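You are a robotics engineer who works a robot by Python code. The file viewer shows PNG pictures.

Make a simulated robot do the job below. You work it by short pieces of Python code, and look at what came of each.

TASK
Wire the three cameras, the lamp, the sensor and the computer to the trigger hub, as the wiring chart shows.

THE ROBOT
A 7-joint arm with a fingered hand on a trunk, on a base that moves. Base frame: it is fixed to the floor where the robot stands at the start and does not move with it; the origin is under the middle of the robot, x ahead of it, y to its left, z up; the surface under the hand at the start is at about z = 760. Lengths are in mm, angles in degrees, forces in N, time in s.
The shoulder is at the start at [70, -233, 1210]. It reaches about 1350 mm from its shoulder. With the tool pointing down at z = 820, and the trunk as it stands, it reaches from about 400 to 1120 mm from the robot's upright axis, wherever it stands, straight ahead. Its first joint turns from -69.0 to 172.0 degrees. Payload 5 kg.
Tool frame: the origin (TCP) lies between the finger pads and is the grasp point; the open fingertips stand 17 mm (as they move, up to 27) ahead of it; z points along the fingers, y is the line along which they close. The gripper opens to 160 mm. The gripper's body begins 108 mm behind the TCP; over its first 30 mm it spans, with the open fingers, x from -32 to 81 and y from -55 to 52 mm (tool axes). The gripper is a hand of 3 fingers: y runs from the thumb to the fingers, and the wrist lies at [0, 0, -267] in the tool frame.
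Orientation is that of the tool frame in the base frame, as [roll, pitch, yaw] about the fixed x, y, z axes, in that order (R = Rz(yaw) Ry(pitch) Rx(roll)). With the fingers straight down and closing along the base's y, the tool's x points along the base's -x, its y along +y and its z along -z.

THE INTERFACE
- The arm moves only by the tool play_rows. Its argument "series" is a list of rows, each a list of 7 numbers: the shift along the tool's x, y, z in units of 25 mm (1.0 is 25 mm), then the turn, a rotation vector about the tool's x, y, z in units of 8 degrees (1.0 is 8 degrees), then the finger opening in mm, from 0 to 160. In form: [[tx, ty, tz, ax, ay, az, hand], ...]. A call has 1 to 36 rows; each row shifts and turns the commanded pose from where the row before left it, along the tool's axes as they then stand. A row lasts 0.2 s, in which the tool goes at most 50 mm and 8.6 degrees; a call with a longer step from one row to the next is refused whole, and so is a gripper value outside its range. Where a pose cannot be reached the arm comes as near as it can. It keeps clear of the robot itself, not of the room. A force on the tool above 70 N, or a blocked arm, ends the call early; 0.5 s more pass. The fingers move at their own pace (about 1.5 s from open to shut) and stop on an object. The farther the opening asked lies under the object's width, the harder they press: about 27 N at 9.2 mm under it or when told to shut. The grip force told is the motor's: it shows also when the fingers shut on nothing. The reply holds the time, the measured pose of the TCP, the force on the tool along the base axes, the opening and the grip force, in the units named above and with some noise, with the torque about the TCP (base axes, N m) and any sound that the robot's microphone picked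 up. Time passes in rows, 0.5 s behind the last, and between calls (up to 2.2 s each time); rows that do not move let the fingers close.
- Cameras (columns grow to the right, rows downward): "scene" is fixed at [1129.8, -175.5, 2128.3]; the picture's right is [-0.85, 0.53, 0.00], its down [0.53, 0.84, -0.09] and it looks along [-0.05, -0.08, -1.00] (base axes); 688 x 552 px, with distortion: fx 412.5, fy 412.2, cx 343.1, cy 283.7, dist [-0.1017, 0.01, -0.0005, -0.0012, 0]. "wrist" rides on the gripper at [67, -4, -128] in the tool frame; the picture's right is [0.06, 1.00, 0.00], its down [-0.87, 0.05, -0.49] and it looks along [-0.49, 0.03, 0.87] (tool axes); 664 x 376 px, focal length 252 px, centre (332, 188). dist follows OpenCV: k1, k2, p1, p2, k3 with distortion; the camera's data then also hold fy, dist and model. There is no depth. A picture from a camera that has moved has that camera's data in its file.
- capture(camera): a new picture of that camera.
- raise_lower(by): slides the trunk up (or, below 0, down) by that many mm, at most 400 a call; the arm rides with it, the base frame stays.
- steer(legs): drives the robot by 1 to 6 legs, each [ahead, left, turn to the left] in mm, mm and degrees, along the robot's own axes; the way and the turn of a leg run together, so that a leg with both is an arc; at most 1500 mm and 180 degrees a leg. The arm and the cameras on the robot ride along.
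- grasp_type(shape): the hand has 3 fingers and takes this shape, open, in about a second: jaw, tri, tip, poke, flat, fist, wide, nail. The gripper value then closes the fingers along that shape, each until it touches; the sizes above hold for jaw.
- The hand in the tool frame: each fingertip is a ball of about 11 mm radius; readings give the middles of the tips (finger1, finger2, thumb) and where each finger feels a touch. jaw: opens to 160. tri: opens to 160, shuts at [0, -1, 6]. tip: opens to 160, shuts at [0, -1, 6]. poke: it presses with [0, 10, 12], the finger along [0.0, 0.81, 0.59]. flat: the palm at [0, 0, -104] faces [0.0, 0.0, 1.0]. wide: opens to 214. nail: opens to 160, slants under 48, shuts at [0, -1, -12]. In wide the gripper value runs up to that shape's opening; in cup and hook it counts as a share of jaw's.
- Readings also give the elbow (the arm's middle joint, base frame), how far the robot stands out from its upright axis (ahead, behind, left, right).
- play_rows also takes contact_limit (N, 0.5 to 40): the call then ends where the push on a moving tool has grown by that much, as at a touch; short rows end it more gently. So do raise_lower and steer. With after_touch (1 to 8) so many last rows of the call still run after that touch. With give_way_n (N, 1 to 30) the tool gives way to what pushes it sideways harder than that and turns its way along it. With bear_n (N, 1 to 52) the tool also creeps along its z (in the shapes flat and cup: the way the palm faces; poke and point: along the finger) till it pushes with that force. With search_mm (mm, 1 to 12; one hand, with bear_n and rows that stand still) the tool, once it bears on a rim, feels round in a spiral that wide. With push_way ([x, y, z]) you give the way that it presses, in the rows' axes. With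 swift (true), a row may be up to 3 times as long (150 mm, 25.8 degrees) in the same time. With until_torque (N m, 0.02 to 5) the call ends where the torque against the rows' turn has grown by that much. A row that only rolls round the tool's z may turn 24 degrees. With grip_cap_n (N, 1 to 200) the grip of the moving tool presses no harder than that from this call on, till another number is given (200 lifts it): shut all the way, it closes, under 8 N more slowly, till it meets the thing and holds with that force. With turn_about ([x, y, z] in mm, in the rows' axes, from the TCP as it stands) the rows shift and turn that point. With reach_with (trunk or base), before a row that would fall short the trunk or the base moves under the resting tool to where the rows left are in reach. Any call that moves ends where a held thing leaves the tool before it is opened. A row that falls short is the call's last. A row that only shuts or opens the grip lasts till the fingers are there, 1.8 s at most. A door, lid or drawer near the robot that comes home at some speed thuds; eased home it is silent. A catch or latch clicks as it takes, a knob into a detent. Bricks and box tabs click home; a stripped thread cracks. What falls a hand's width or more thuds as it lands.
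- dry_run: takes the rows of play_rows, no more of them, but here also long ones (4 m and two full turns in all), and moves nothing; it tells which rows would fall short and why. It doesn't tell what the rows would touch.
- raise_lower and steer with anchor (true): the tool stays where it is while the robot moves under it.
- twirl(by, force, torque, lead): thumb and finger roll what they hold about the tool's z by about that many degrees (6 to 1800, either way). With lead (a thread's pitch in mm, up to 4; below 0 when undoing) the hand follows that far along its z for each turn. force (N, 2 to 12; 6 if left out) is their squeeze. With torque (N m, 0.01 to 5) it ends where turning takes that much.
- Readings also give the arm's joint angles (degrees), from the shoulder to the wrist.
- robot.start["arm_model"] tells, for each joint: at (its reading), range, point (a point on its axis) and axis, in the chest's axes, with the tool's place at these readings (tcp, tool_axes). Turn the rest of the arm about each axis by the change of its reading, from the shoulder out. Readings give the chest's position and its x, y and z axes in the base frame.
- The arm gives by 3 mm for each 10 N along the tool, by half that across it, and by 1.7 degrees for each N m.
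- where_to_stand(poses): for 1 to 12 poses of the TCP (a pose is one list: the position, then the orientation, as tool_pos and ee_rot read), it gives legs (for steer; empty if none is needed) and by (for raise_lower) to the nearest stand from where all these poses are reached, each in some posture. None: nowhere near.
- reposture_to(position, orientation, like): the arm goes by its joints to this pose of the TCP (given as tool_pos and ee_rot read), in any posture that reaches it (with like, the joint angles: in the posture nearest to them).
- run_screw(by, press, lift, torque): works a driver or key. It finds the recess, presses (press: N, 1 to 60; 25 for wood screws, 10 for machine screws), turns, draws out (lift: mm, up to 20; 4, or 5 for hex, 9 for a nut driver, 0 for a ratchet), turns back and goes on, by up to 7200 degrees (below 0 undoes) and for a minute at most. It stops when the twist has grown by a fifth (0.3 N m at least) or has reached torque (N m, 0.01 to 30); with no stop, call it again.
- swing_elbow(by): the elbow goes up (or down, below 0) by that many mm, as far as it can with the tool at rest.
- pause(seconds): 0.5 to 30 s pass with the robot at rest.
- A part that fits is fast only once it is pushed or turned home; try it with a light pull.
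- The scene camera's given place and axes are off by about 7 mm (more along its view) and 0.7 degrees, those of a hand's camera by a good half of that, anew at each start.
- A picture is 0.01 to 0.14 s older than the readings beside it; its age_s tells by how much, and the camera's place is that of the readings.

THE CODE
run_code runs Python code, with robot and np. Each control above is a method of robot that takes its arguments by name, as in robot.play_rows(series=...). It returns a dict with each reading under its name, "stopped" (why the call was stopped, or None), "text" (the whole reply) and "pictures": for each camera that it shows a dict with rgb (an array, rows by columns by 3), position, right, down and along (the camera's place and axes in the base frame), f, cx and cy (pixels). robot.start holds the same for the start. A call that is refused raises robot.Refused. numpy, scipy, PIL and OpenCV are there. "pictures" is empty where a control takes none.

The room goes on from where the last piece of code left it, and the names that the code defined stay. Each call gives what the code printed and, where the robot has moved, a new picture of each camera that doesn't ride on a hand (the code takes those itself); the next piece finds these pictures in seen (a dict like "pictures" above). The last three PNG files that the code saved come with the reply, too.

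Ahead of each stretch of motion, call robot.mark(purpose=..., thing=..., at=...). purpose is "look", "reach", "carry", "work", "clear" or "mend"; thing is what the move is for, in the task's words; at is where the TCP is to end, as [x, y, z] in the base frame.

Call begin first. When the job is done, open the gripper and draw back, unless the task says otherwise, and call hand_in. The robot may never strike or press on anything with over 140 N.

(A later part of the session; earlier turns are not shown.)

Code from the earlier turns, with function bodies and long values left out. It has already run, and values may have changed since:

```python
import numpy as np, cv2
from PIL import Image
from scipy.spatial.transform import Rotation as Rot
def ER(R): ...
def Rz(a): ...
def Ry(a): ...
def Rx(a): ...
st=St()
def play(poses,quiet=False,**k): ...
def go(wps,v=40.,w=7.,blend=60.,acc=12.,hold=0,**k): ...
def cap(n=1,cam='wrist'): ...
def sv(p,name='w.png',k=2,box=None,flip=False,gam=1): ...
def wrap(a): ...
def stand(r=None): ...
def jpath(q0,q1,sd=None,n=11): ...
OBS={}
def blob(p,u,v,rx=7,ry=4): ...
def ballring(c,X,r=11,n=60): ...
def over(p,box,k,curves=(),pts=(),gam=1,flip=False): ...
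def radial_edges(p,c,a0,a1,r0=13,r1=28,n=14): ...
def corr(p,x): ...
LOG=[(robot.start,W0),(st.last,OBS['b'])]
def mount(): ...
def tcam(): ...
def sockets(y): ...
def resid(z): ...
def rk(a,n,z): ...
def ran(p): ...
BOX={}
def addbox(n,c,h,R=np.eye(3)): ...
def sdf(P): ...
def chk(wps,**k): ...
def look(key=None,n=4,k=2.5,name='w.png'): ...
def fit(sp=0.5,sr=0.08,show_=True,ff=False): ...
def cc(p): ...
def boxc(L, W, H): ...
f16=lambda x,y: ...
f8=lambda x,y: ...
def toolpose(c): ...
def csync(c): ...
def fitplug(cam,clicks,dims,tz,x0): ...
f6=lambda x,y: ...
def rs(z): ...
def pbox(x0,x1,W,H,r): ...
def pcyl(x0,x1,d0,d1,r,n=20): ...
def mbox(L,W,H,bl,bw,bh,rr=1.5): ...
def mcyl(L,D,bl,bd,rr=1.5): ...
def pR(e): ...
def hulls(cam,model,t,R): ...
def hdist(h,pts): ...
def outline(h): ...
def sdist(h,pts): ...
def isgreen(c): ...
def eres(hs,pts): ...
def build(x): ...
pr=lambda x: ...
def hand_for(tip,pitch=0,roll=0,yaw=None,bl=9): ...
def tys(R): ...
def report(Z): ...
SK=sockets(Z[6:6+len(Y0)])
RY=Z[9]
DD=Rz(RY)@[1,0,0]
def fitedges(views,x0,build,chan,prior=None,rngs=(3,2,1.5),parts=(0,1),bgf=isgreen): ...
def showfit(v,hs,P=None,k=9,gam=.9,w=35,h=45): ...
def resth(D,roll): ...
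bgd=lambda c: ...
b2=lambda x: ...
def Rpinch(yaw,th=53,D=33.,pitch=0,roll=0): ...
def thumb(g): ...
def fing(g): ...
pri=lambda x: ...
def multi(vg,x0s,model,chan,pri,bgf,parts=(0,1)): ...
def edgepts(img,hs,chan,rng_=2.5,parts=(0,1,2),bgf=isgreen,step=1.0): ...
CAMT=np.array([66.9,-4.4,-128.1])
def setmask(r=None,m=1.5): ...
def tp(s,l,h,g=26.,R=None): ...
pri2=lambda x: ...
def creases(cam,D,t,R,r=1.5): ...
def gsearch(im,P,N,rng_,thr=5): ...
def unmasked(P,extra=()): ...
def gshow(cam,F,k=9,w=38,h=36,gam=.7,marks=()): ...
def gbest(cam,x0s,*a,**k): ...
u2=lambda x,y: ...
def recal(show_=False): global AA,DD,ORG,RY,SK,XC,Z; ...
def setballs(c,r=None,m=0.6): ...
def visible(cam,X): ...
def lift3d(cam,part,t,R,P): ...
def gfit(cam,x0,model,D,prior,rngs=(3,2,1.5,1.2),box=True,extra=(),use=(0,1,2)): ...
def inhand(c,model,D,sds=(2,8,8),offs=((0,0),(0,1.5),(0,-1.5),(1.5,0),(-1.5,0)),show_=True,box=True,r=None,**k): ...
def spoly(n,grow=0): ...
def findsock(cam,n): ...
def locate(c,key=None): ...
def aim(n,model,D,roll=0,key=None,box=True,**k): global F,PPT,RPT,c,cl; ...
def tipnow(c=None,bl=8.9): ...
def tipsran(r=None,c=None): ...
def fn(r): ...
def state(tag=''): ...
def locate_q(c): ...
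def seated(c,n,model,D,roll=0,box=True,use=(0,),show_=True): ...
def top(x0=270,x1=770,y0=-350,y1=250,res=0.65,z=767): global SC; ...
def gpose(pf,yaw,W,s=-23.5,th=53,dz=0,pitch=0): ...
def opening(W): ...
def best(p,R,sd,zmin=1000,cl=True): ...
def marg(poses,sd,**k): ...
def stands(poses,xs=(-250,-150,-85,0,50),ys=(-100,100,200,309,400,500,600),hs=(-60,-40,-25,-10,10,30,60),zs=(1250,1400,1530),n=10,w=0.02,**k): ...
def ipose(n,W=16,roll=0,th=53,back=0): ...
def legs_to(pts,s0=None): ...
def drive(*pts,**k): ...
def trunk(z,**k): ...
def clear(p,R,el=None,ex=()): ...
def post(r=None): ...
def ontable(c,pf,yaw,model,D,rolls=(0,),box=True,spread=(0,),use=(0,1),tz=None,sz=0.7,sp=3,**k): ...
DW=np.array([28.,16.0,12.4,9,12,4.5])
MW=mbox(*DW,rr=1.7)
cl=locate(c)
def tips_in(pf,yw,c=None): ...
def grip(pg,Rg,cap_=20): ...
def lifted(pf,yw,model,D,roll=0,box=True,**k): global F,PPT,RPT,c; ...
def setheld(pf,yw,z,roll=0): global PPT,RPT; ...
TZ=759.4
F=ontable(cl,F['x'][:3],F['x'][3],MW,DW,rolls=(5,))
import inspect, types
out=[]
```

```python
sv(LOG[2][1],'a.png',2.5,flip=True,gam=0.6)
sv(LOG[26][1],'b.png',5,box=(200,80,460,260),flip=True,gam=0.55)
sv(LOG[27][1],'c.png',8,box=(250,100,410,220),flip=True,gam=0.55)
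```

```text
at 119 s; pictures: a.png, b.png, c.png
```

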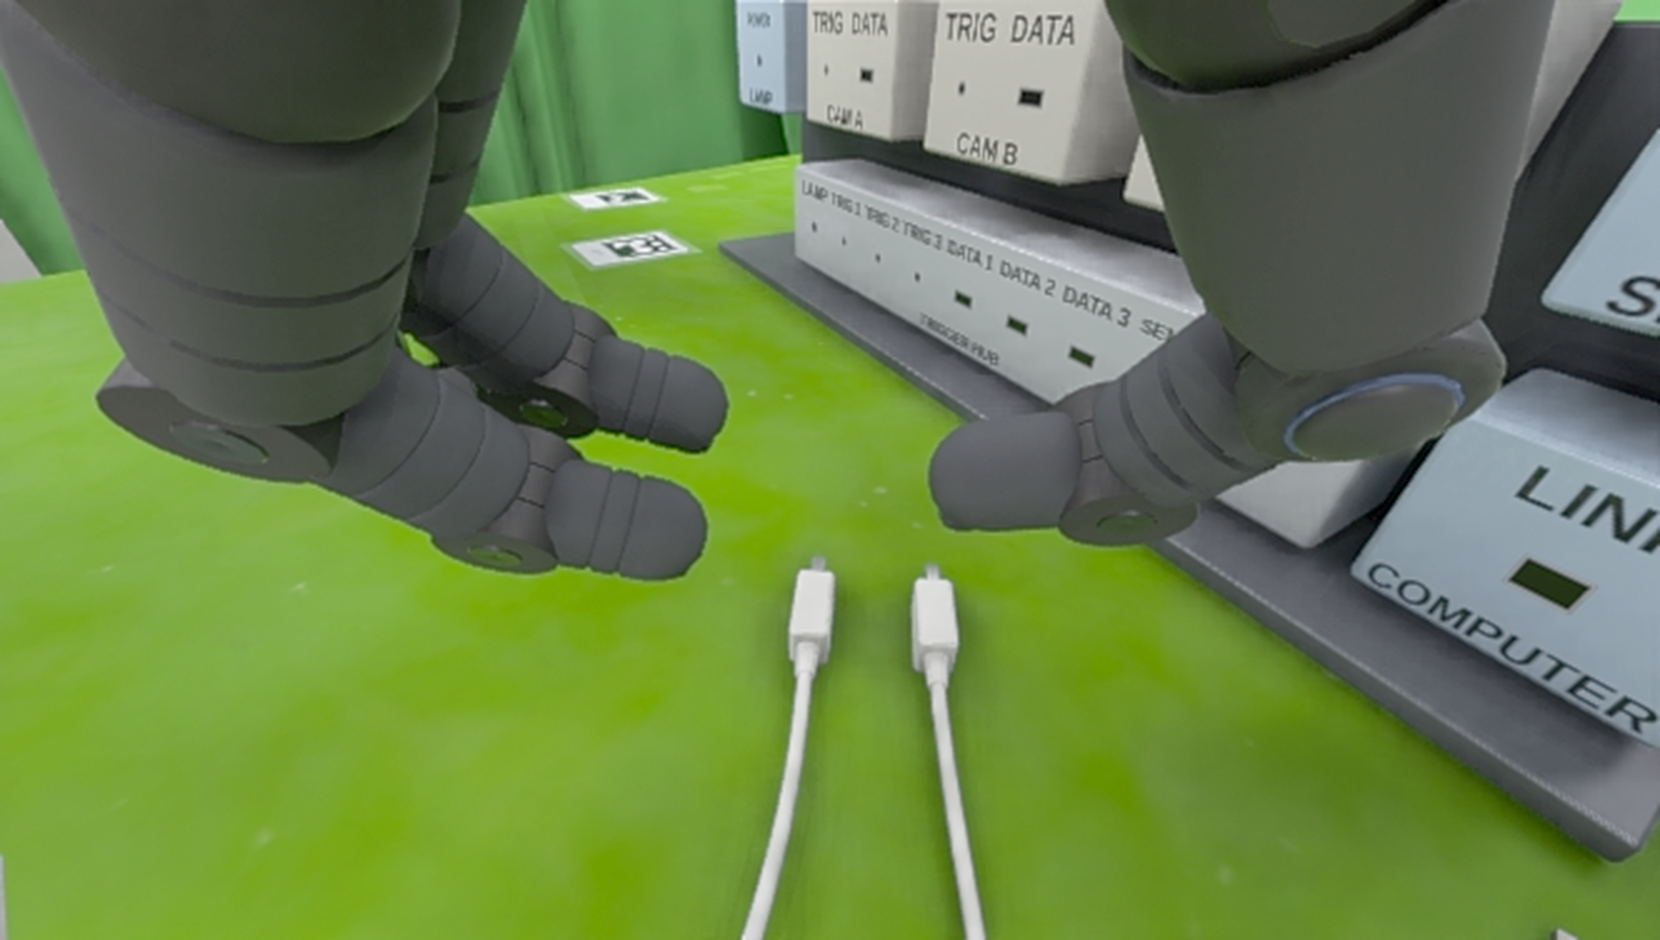

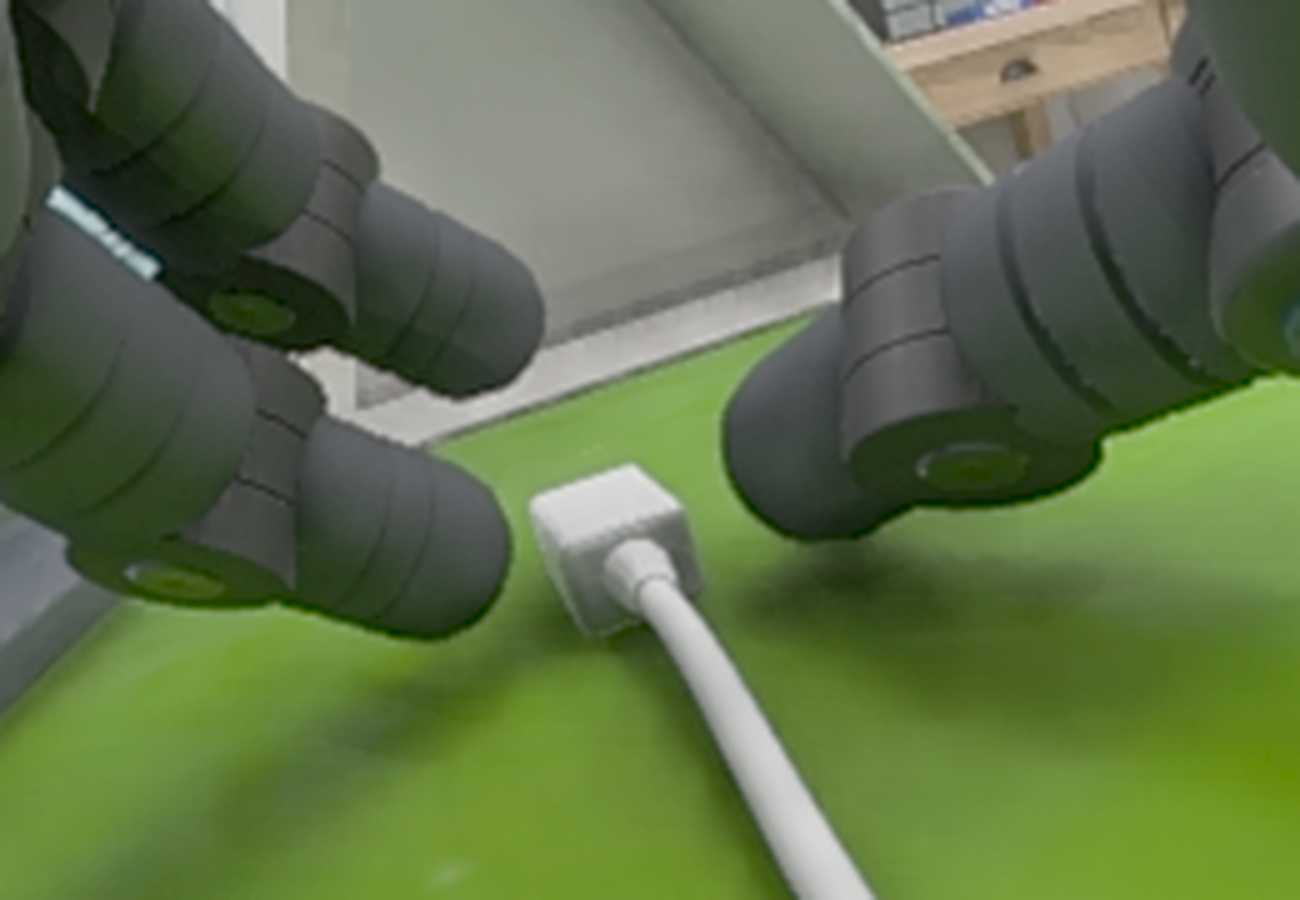

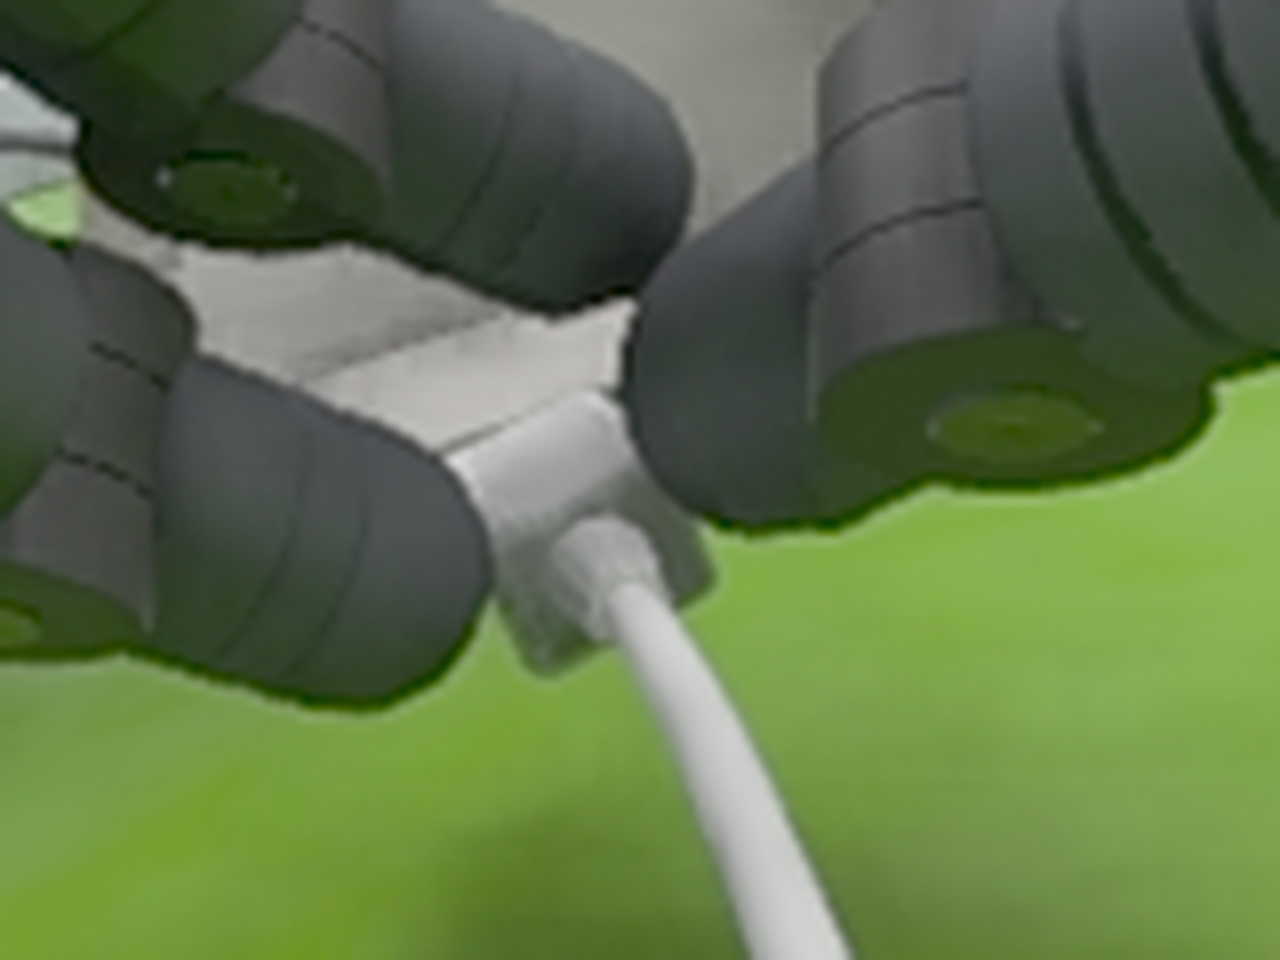

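```python
pf=np.array([585.9,-103.0]);yw=-92.
pg,Rg=gpose(pf,yw,16,s=-20.5,th=42,dz=1.3)
pre=pg+[0,0,14]
wps=[(0.5*(st.p+pre)+[0,0,12],Rot.from_matrix([st.R,Rg]).mean().as_matrix(),opening(16)),(pre,Rg,opening(16))]
r=chk(wps)
print(marg([(pg,Rg)],stand()))
robot.mark(purpose='mend',thing='dropped white plug for HUB DATA 2',at=[float(x) for x in pg])
r=go(wps,hold=1,contact_limit=None) if False else go(wps,hold=1)
post()
c=look(None,8)
F=ontable(locate_q(c),pf,yw,MW,DW,rolls=(0,8),spread=(-1.5,1.5))
```

```text
13 clear (29, 'holder1') | every row is in reach
[np.float64(34.84869228779735)]
t 122.3 pos [582.8, -81.5, 794.3] rot [160.6, 38.0, 57.2] F [-0.2, 0.3, 0.5] M [-0.01, 0.01, 0.0] w 21.1 gf 0.1 stop None
q [49.9, 15.2, -58.4, 47.0, -59.9, -81.1, 99.0] elbow [153.4, 31.3, 1190.4] clear (54, 'rack')
Traceback (most recent call last):
  File "code87", line 11, in <module>
    F=ontable(locate_q(c),pf,yw,MW,DW,rolls=(0,8),spread=(-1.5,1.5))
  File "code73", line 6, in ontable
    x0s=[np.r_[(np.array(pf)+Rz(yaw)@[a,b,0])[:2],tz+hh(ro),yaw,0,ro] for ro in rolls for a in spread for b in spread]
                ~~~~~~~~~~~~^~~~~~~~~~~~~~~~
ValueError: operands could not be broadcast together with shapes (2,) (3,)
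at 122 s; pictures: scene, w.png
```

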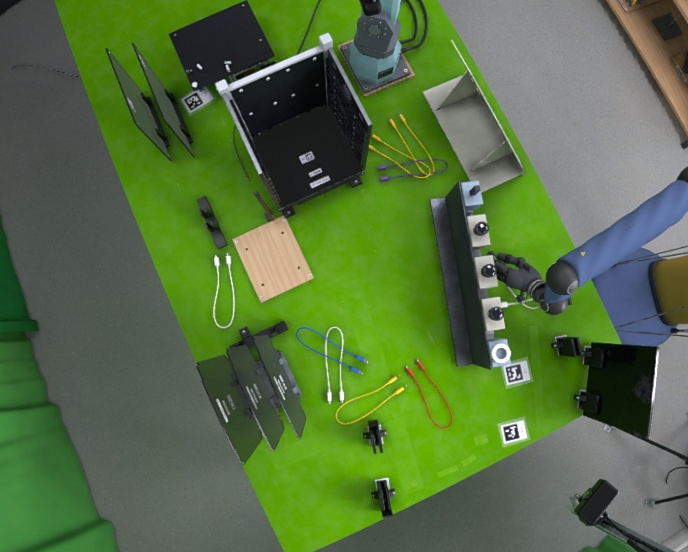

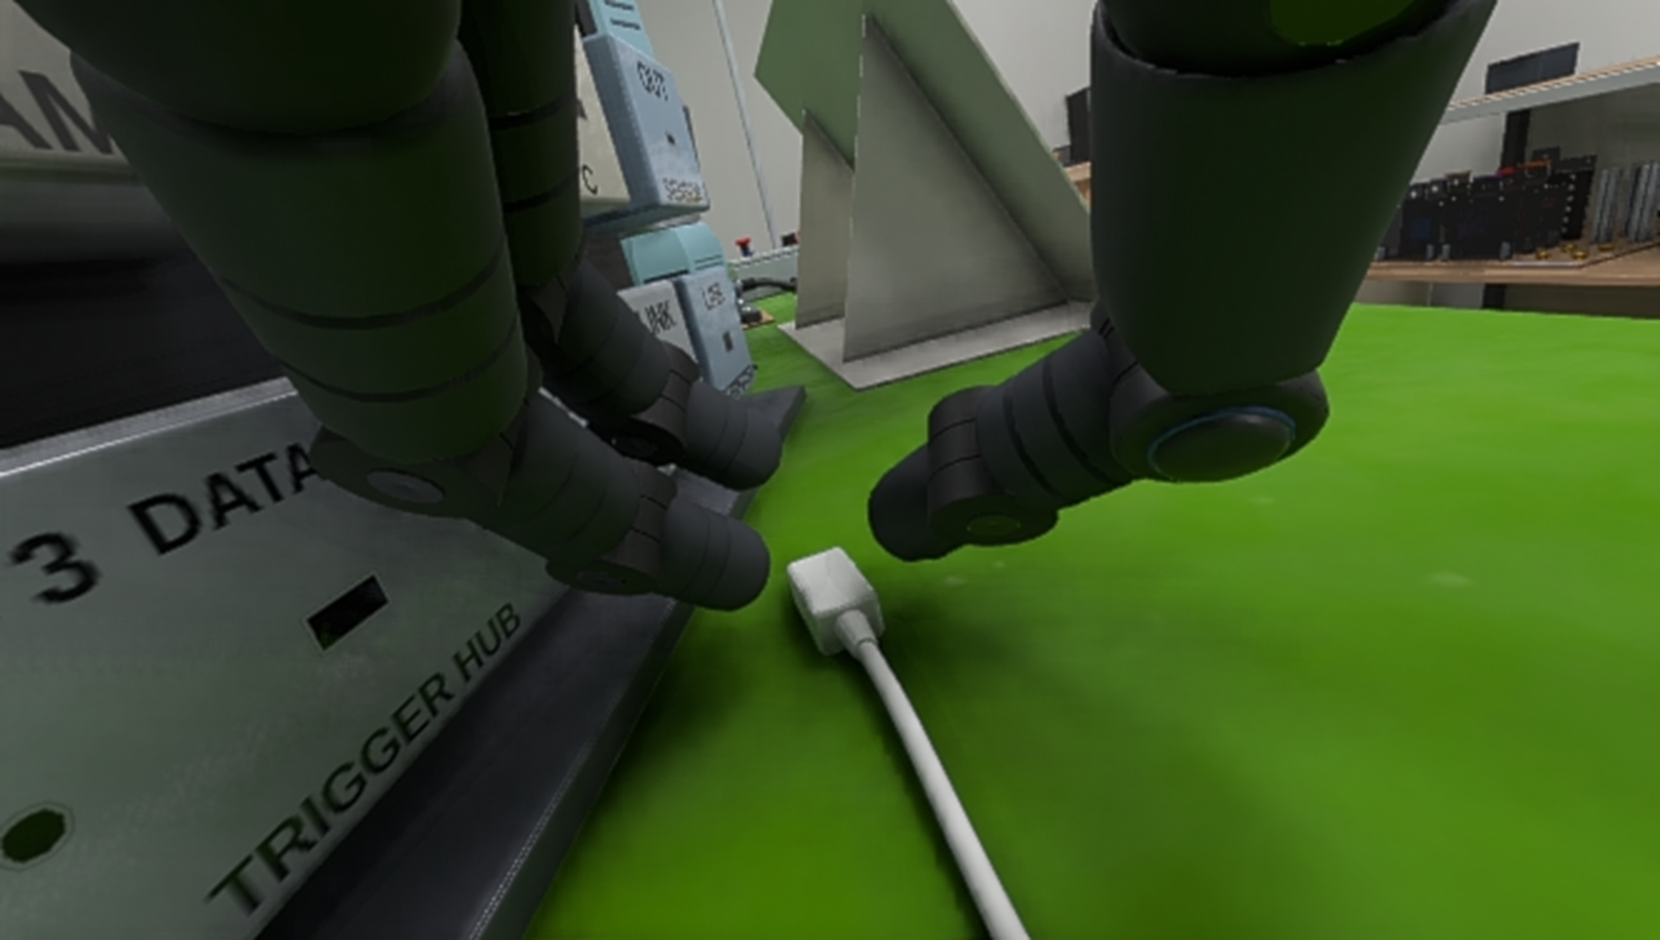

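```python
pf=np.array([585.9,-103.0,0])
c=look(None,8,name=None)
F=ontable(locate_q(c),pf,yw,MW,DW,rolls=(0,8),spread=(-1.5,1.5))
x=F['x'];print(tips_in(x[:3],x[3]))
```

```text
sc 80 [ 582.96 -100.82  768.2   -91.36    0.62    0.68] sd [0.1  0.53 0.32 0.25 0.41 0.69] ran [-67.05  59.25 768.2 ]
[[-15.02  21.85  27.96]
 [  4.41   9.76  46.42]
 [-19.28 -22.95  26.71]]
at 122 s; pictures: f.png
```

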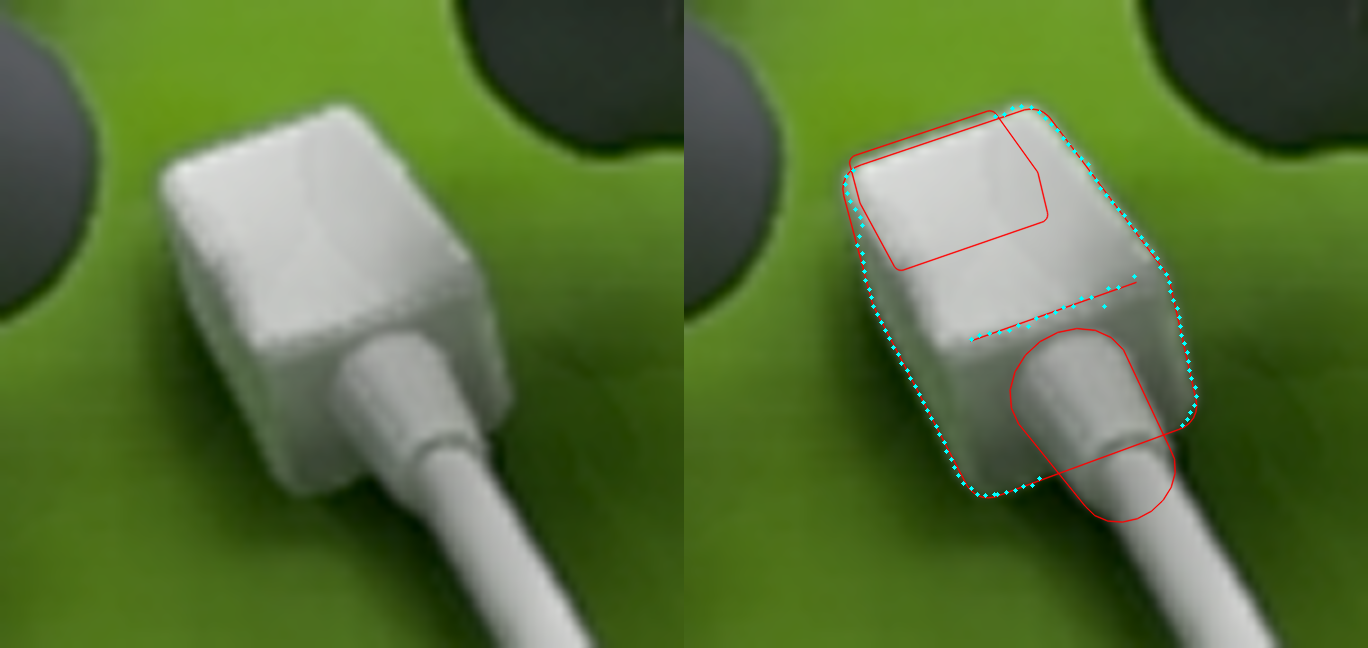

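```python
cl=locate(c)
print(toolpose(c)[0],toolpose(cl)[0],st.last['tool_pos'])
F=ontable(c,pf,yw,MW,DW,rolls=(0,8),spread=(-1.5,1.5))
c0=OBS['resume'];cl0=locate(c0)
_l=st.last;st.last=LOG[-3][0]
F0=ontable(cl0,pf,yw,MW,DW,rolls=(0,8),spread=(-1.5,1.5))
st.last=_l;csync(c)
# triangulate the front centre from both fits' rays
def tri2(cams,X):
    A=np.zeros((3,3));b=np.zeros(3)
    for cm,x in zip(cams,X):
        o=np.array(cm['position']);d=x-o;d/=np.linalg.norm(d);M=np.eye(3)-np.outer(d,d);A+=M;b+=M@o
    return np.linalg.solve(A,b)
mid=lambda x:x[:3]+pR(x[3:])@[-14,0,0]
print(tri2([cc(c),cc(cl0)],[mid(F['x']),mid(F0['x'])]),mid(F['x']),mid(F0['x']))
```

```text
sockets ['OUT', 'PC'] shift [-1.5   2.04  1.6  -0.01 -0.03  0.05] res 0.12244964260253255
[582.51 -83.43 794.43] [580.08 -84.98 795.44] [582.8, -81.5, 794.3]
sc 84 [585.37 -99.31 767.14 -91.32   0.64   0.73] sd [0.1  0.53 0.33 0.25 0.4  0.71] ran [-64.68  57.67 767.14]
sockets ['C_TRIG', 'C_DATA', 'H_LAMP', 'H_T1', 'H_T2', 'H_T3'] shift [-1.33  0.1  -0.31 -0.01 -0.03  0.04] res 0.0948320448608797
sc 127 [ 585.89 -103.01  765.31  -91.93   -1.2     7.81] sd [0.26 0.19 0.2  0.47 0.37 0.29] ran [-67.85  55.68 765.31]
[585.22 -88.21 765.72] [585.69 -85.31 767.3 ] [586.36 -89.02 765.02]
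at 122 s; pictures: f.png
```

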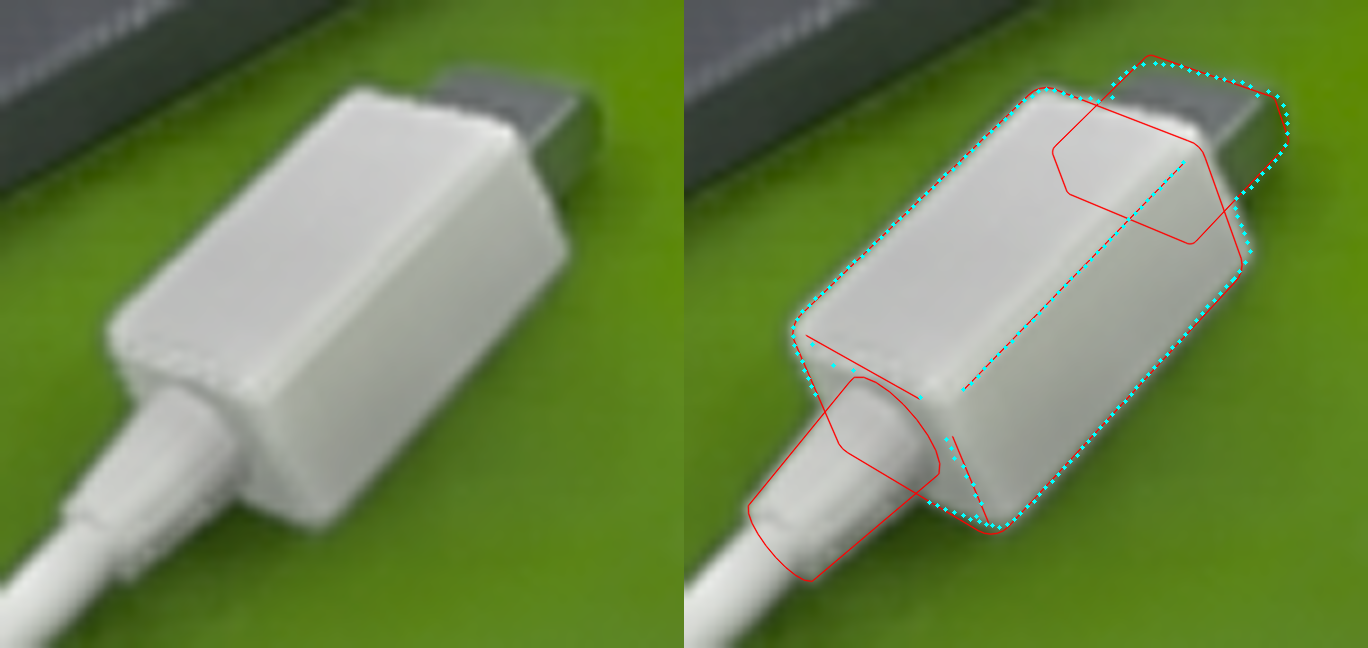

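```python
pf=np.array([584.9,-102.2,0]);yw=-91.5
pg,Rg=gpose(pf,yw,16,s=-20.5,th=42,dz=2.6)
robot.mark(purpose='reach',thing='white plug for HUB DATA 2',at=[float(x) for x in pg])
r=go([(pg+[0,0,3],Rg,None),(pg,Rg,None)],v=4,acc=3,blend=1.5,hold=2,quiet=True);print('down',fn(r),r.get('touch'))
print(tips_in(pf,yw,cap(2)))
r=play([(st.p,st.R,0.)]*1,grip_cap_n=3,quiet=True);print('light',fn(r),r['finger_force'],r['fingertips'],r.get('touch'),r['time_s'])
c=look(None,6,name=None);print(tips_in(pf,yw,c));sv(c,'w.png',8,box=(250,100,410,220),flip=True,gam=0.6)
print(r['text'])
```

```text
down [0.15 1.2  6.41] [None, None, [6.5, -23.8, 18.4]]
[[-19.05  19.82  15.44]
 [  0.51   8.08  33.99]
 [-23.27 -24.9   15.75]]
light [0.15 1.37 5.39] 3.3 [[15.1, 16.3, 5.8], [-14.3, 8.9, 6.6], [0.0, -17.1, 4.4]] [[19.7, 12.6, 16.2], None, [6.8, -16.0, 14.6]] 124.8
[[-20.81  17.17  14.33]
 [ -2.5   -1.35  29.87]
 [-21.35 -19.48  15.68]]
time_s: 124.8
tool_pos: [581.3, -80.6, 783.9]
ee_rot: [160.1, 38.2, 58.0]
wrist_force: [0.0, 0.8, 4.6]
mean force: [-1.19, 0.7, 5.39]
moment: [0.04, -0.06, 0.0]
width: 7.8
finger_force: 3.3
shape: jaw
fingertips: [[15.1, 16.3, 5.8], [-14.3, 8.9, 6.6], [0.0, -17.1, 4.4]]
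touch: [[19.7, 12.6, 16.2], -, [6.8, -16.0, 14.6]]
joint angles: [49.9, 15.6, -61.1, 47.2, -57.4, -79.4, 97.9]
elbow: [154.0, 30.9, 1190.8]
joints allow a turn about the tool's z of: [230.0, -320.0]
trunk travel left (down, up): [-922.0, 18.0]
robot x, y, heading: [-200.5, 530.1, -20.0]
stands out: [1005.0, 280.0, 280.0, 455.0]
chest position: [-194.3, 525.3, 1532.1]
chest axes: [[0.94, -0.3411, -0.0048], [0.3411, 0.94, 0.0029], [0.0035, -0.0043, 1.0]]
at 125 s; pictures: scene, w.png
```

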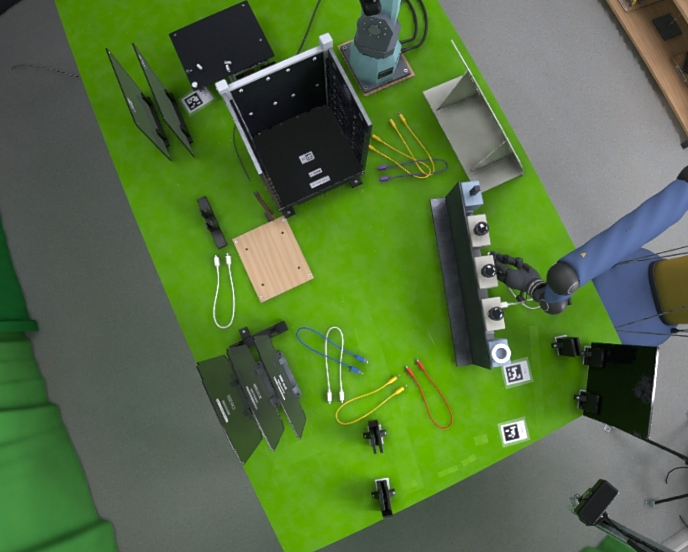

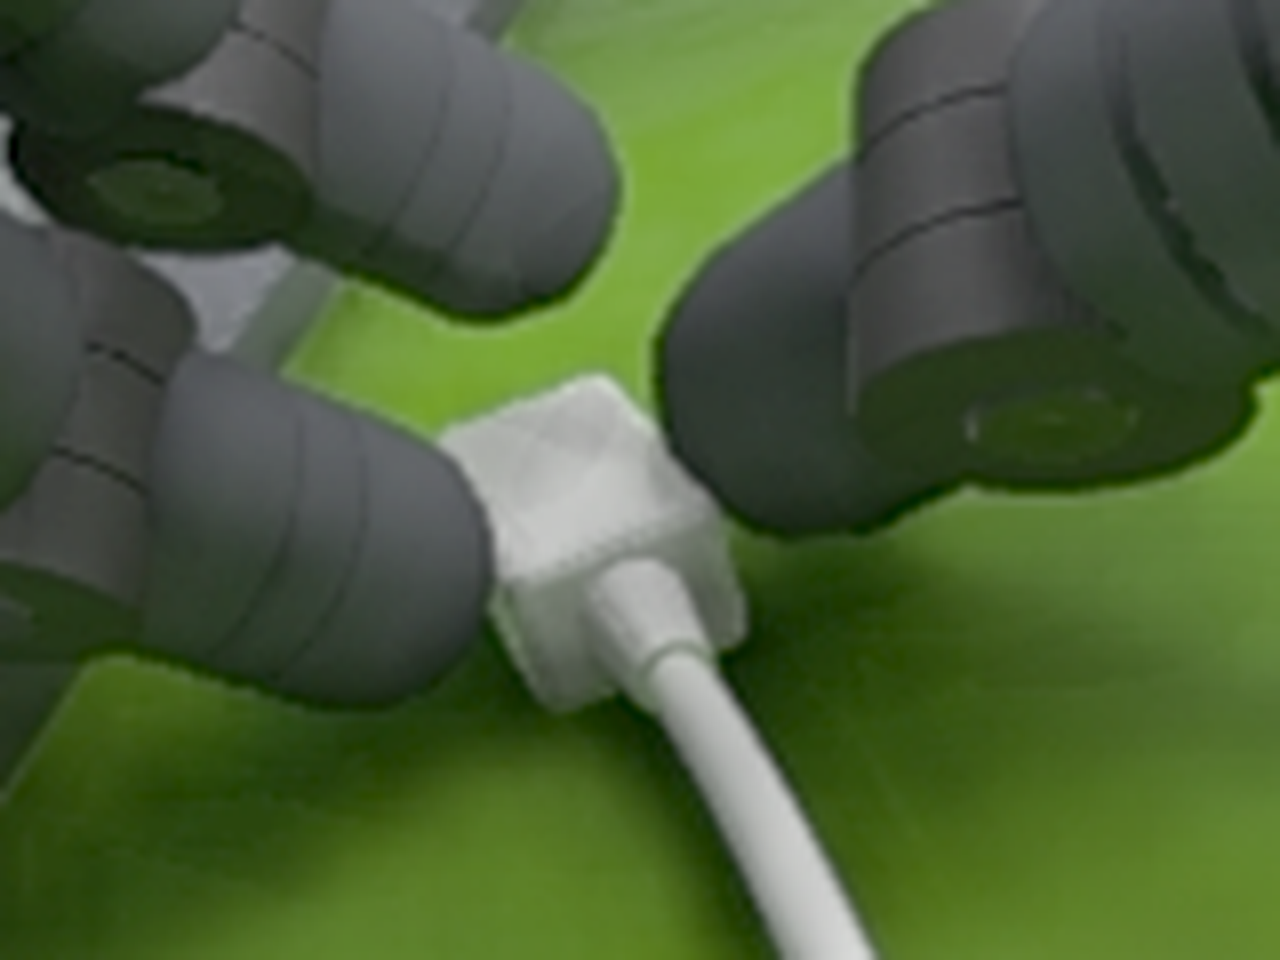

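```python
NT=np.array([6.5,-1.0,13.9]);NF=np.array([4.6,-3.7,10.4])
def nails(r=None):
    t=np.array((st.last if r is None else r)['fingertips']);return t[0]+NF,t[2]+NT
t=np.array(st.last['fingertips']);mT=(t[0]+t[2])/2
nf,nt=nails()
p0,R0=st.p.copy(),st.R.copy()
print('nail z cmd',(p0+R0@nf)[2]-TZ,(p0+R0@nt)[2]-TZ)
m0=p0+R0@mT;z0=min((p0+R0@nf)[2],(p0+R0@nt)[2])+1.2
wps=[]
for f in np.linspace(0,1,7)[1:]:
    R=Rz(yw+(RY-yw)*f)@Rx(-2.0*f)@Ry(-11*f)@Rz(-yw)@R0
    m=m0+(rk(-40,57,m0[2])-m0)*f;p=m-R@mT
    p[2]+=z0-min((p+R@nf)[2],(p+R@nt)[2]);wps.append((p,R,None))
print('end nails',(p+R@nf)[2]-TZ,(p+R@nt)[2]-TZ,'balls',(p+R@t[0])[2]-TZ,(p+R@t[2])[2]-TZ)
r=chk(wps,w=6)
robot.mark(purpose='carry',thing='white plug to HUB DATA 2',at=[float(x) for x in p])
r=go(wps,w=6,hold=2);print(fn(r),r['finger_force'],r['fingertips'],r.get('touch'))
c=look(None,8,k=2);cl=locate(c)
F=ontable(cl,rk(-40,36.5,0),RY,MW,DW,rolls=(0,),spread=(-1.5,1.5));x=F['x'];print(tips_in(x[:3],x[3]))
```

```text
nail z cmd 1.5384167216270725 0.04334853299258157
end nails 1.3503020337914222 1.243348532992627 balls 12.092747240730546 14.745970839742654
14 clear (12, 'holder1') | every row is in reach
t 128.5 pos [593.9, -78.4, 783.3] rot [154.3, 48.4, 121.1] F [-1.2, -2.2, 6.2] M [0.03, -0.07, 0.01] w 7.9 gf 2.7 stop None
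[-1.37 -1.02  5.38] 2.7 [[15.1, 16.3, 5.8], [-14.8, 9.5, 4.9], [0.8, -15.7, 5.7]] [[18.0, 11.8, 14.6], None, [6.0, -7.1, 6.5]]
sockets ['H_T1', 'H_T2', 'H_D3', 'H_SENS'] shift [-0.81  0.46  0.81 -0.   -0.05  0.13] res 0.07098573612415748
sc 44 [616.6  -86.27 766.75 -23.04  -2.85   1.81] sd [1.17 0.57 0.29 0.97 0.44 0.81] ran [-40.02  34.5  766.75]
[[-22.75  16.93  13.98]
 [ -9.23  -0.92  34.95]
 [-23.6  -18.07  15.5 ]]
at 129 s; pictures: scene, w.png, f.png
```

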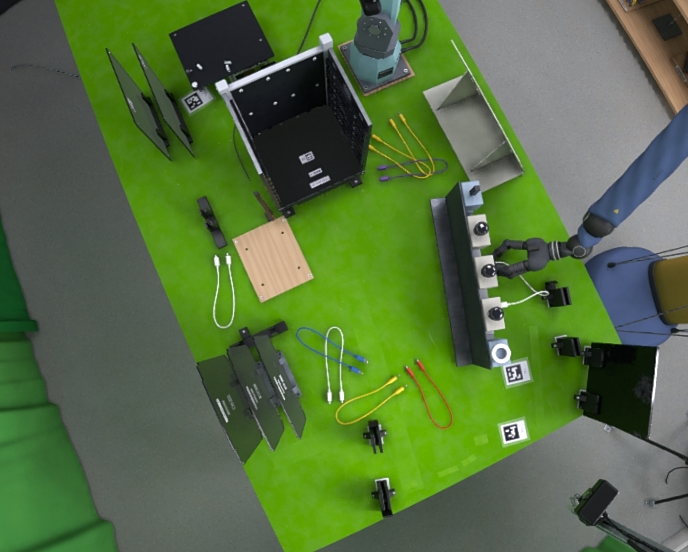

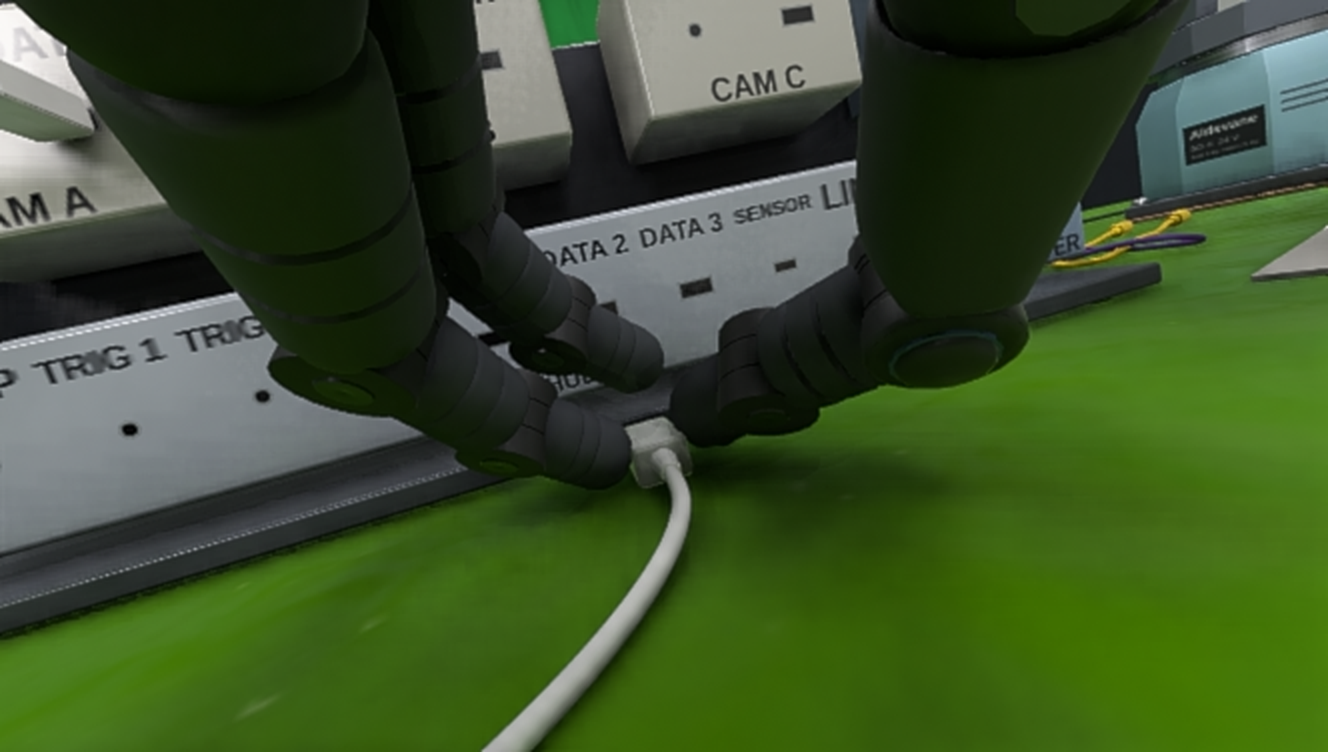

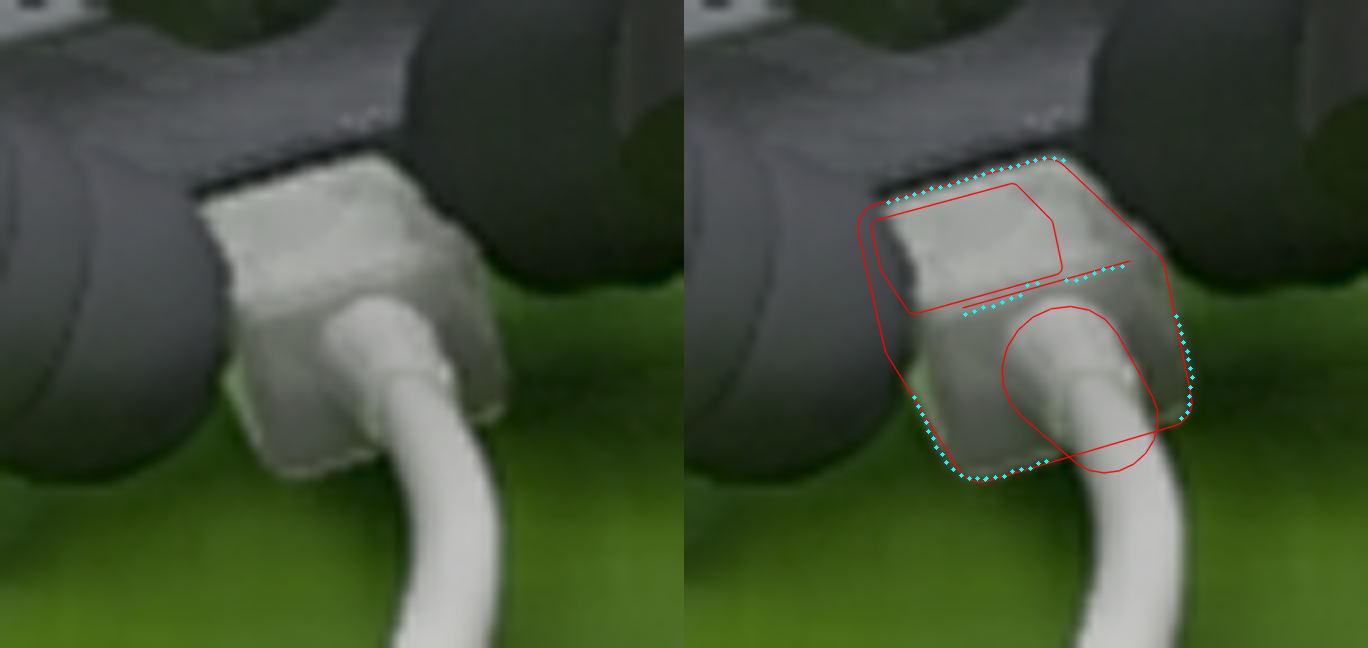

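```python
setheld(x[:3],x[3],x[2])
p_,R_=toolpose(cl);RPT=R_.T@pR(x[3:]);PPT=R_.T@(x[:3]-p_)
def snap():
    r=robot.capture(camera='wrist');return r,r['pictures']['wrist']
r0,cA=snap()
r=go([(st.p+[0,0,6],None,None)],v=4,acc=3,grip_cap_n=2,quiet=True);print(fn(r),r['time_s'],r['finger_force'],r['fingertips'],r.get('touch'))
r1,cB=snap();print(r1.get('time_s'))
r=robot.pause(seconds=1.5);st.last=r;print(r['time_s'],r['finger_force'],r['fingertips'],r.get('touch'))
r2,cC=snap();print(r2.get('time_s'))
def strip(cs,name='s.png',box=(300,125,375,195),k=7,gam=0.6):
    ims=[]
    for c_ in cs:
        im=c_['rgb'][box[1]:box[3],box[0]:box[2]];im=(255*(im/255.)**gam).astype(np.uint8)
        ims.append(np.array(Image.fromarray(im).resize((im.shape[1]*k,im.shape[0]*k),Image.LANCZOS).rotate(180)))
    Image.fromarray(np.hstack(ims)).save(name)
strip([cA,cB,cC])
for c_ in (cA,cB,cC):
    F=inhand(c_,MW,DW,show_=False,use=(0,));print(F['PPT'],F['RPT'].T@(F['PPT']-mT))
```

```text
[-0.51  0.65  0.2 ] 130.0 2.0 [[15.5, 17.3, 7.2], [-14.8, 9.5, 4.9], [0.8, -15.7, 5.7]] [[12.1, 8.8, 7.5], None, [5.7, -6.9, 7.0]]
None
131.5 1.8 [[15.5, 17.3, 7.2], [-14.8, 9.5, 4.9], [0.8, -15.7, 5.7]] [[11.8, 8.2, 7.7], None, [6.3, -7.2, 7.2]]
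None
sc 57 a,n,z [-38.8   40.2  767.62] ypr [-0.65 -0.36  0.82] sd [0.79 0.35 0.19 0.69 0.28 0.58] moved [-5.    0.2   1.24] [-1.83  2.47 -0.87]
[ 3.31  3.91 24.05] [18.5   1.98 -7.03]
sc 57 a,n,z [-38.14  37.26 773.16] ypr [-2.22 -1.18 -0.62] sd [0.78 0.38 0.2  0.62 0.29 0.52] moved [-3.55 -0.35  0.75] [-3.37  1.36 -1.87]
[ 2.63  3.67 25.52] [19.8   2.15 -7.82]
sc 54 a,n,z [-38.22  36.63 772.98] ypr [-2.16 -1.42 -0.49] sd [0.79 0.39 0.2  0.62 0.31 0.52] moved [-3.06 -0.39  0.64] [-3.31  1.12 -1.74]
[ 2.41  3.75 25.97] [20.26  2.11 -8.  ]
at 132 s; pictures: scene, s.png
```

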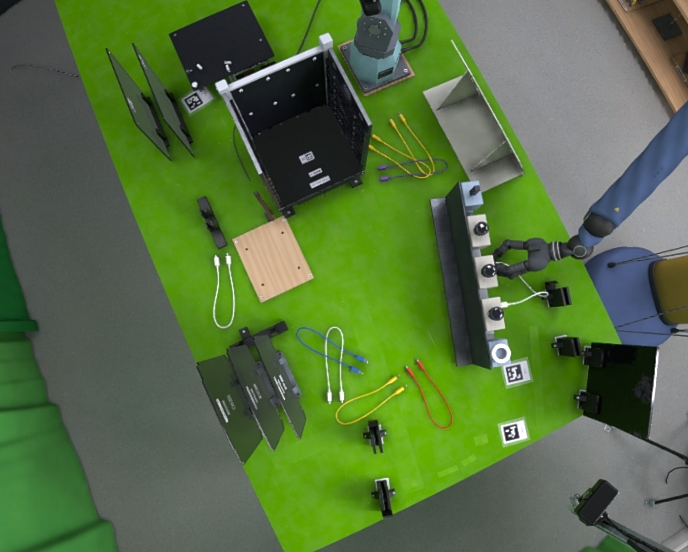

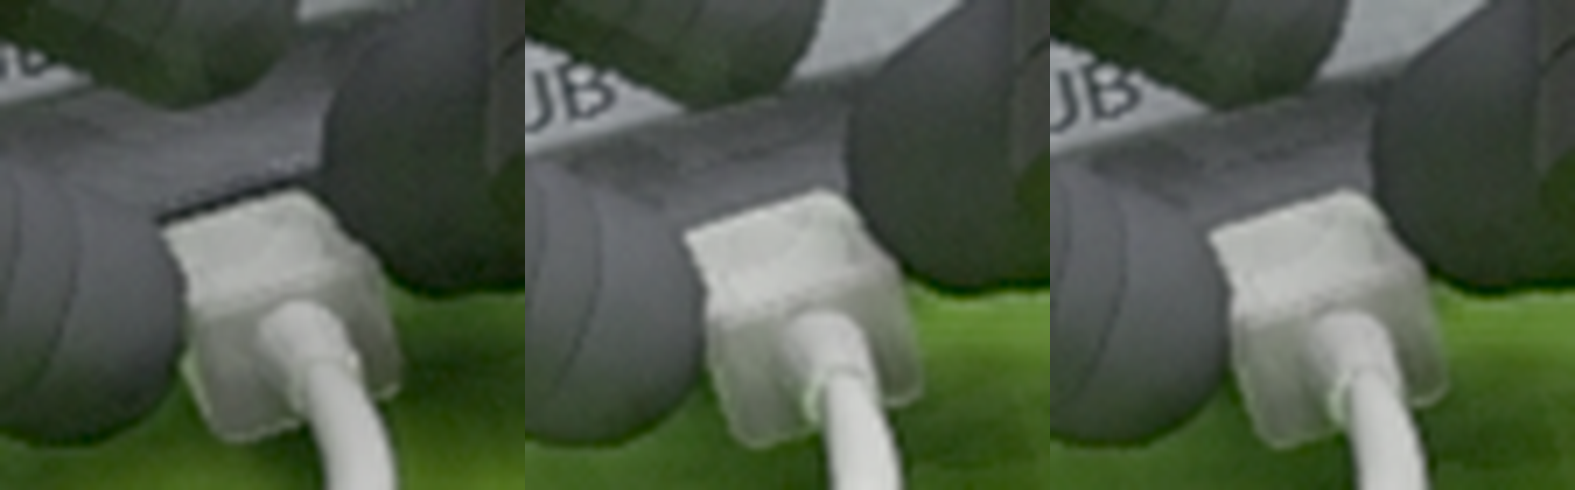

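```python
def set_s(F,s,mT_=None):
    """slide the fitted pose along the camera ray until the pinch lies s behind the front face"""
    global RPT,PPT
    t=np.array(st.last['fingertips']);m=(t[0]+t[2])/2 if mT_ is None else mT_
    RPT=F['RPT'];ax=RPT[:,0];ctr=F['PPT']-ax*20;d=ctr-CAMT;d/=np.linalg.norm(d)
    PPT=F['PPT']+d*(s-ax@(F['PPT']-m))/(ax@d)
set_s(F,22);csync(locate_q(cap(2)))
ph,Rh=hand_for(SK['H_D2']-DD*7+[0,0,0.3])
wps=[(st.p+[0,0,18],None,None),(ph,Rh,None)]
robot.mark(purpose='carry',thing='white plug to HUB DATA 2',at=[float(x) for x in ph])
r=go(wps,v=14,acc=6,blend=15,hold=1);print(r['fingertips'],r.get('touch'))
aim('H_D2',MW,DW,use=(0,),sds=(0.5,8,8));print(F['RPT'].T@(F['PPT']-mT),tipsran())
```

```text
t 132.9 pos [610.9, -85.2, 826.9] rot [155.5, 47.2, 124.2] F [-0.4, -0.3, 0.2] M [0.04, -0.01, -0.01] w 7.1 gf 1.8 stop None
[[15.5, 17.3, 7.2], [-14.8, 9.5, 4.9], [0.8, -15.7, 5.7]] [[12.2, 8.5, 7.0], None, [6.5, -6.8, 6.7]]
sockets ['C_TRIG', 'H_T1', 'H_T2', 'H_T3', 'PC'] shift [-0.62  0.43  0.34 -0.01 -0.02 -0.01] res 0.02541080658511419
sc 45 a,n,z [-39.1   16.34 811.8 ] ypr [ 1.29 -2.17 -0.29] sd [0.47 0.29 0.13 0.65 0.28 0.56] moved [-0.13  0.36  0.69] [ 1.32 -2.08 -0.34]
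tip minus socket (a,n,z) [1.16 7.35 0.84]
[22.58  1.7  -9.02] [[-21.89  38.28 817.84]
 [-40.01  24.26 839.28]
 [-57.97  38.17 820.22]]
at 133 s; pictures: scene, w.png, f.png
```

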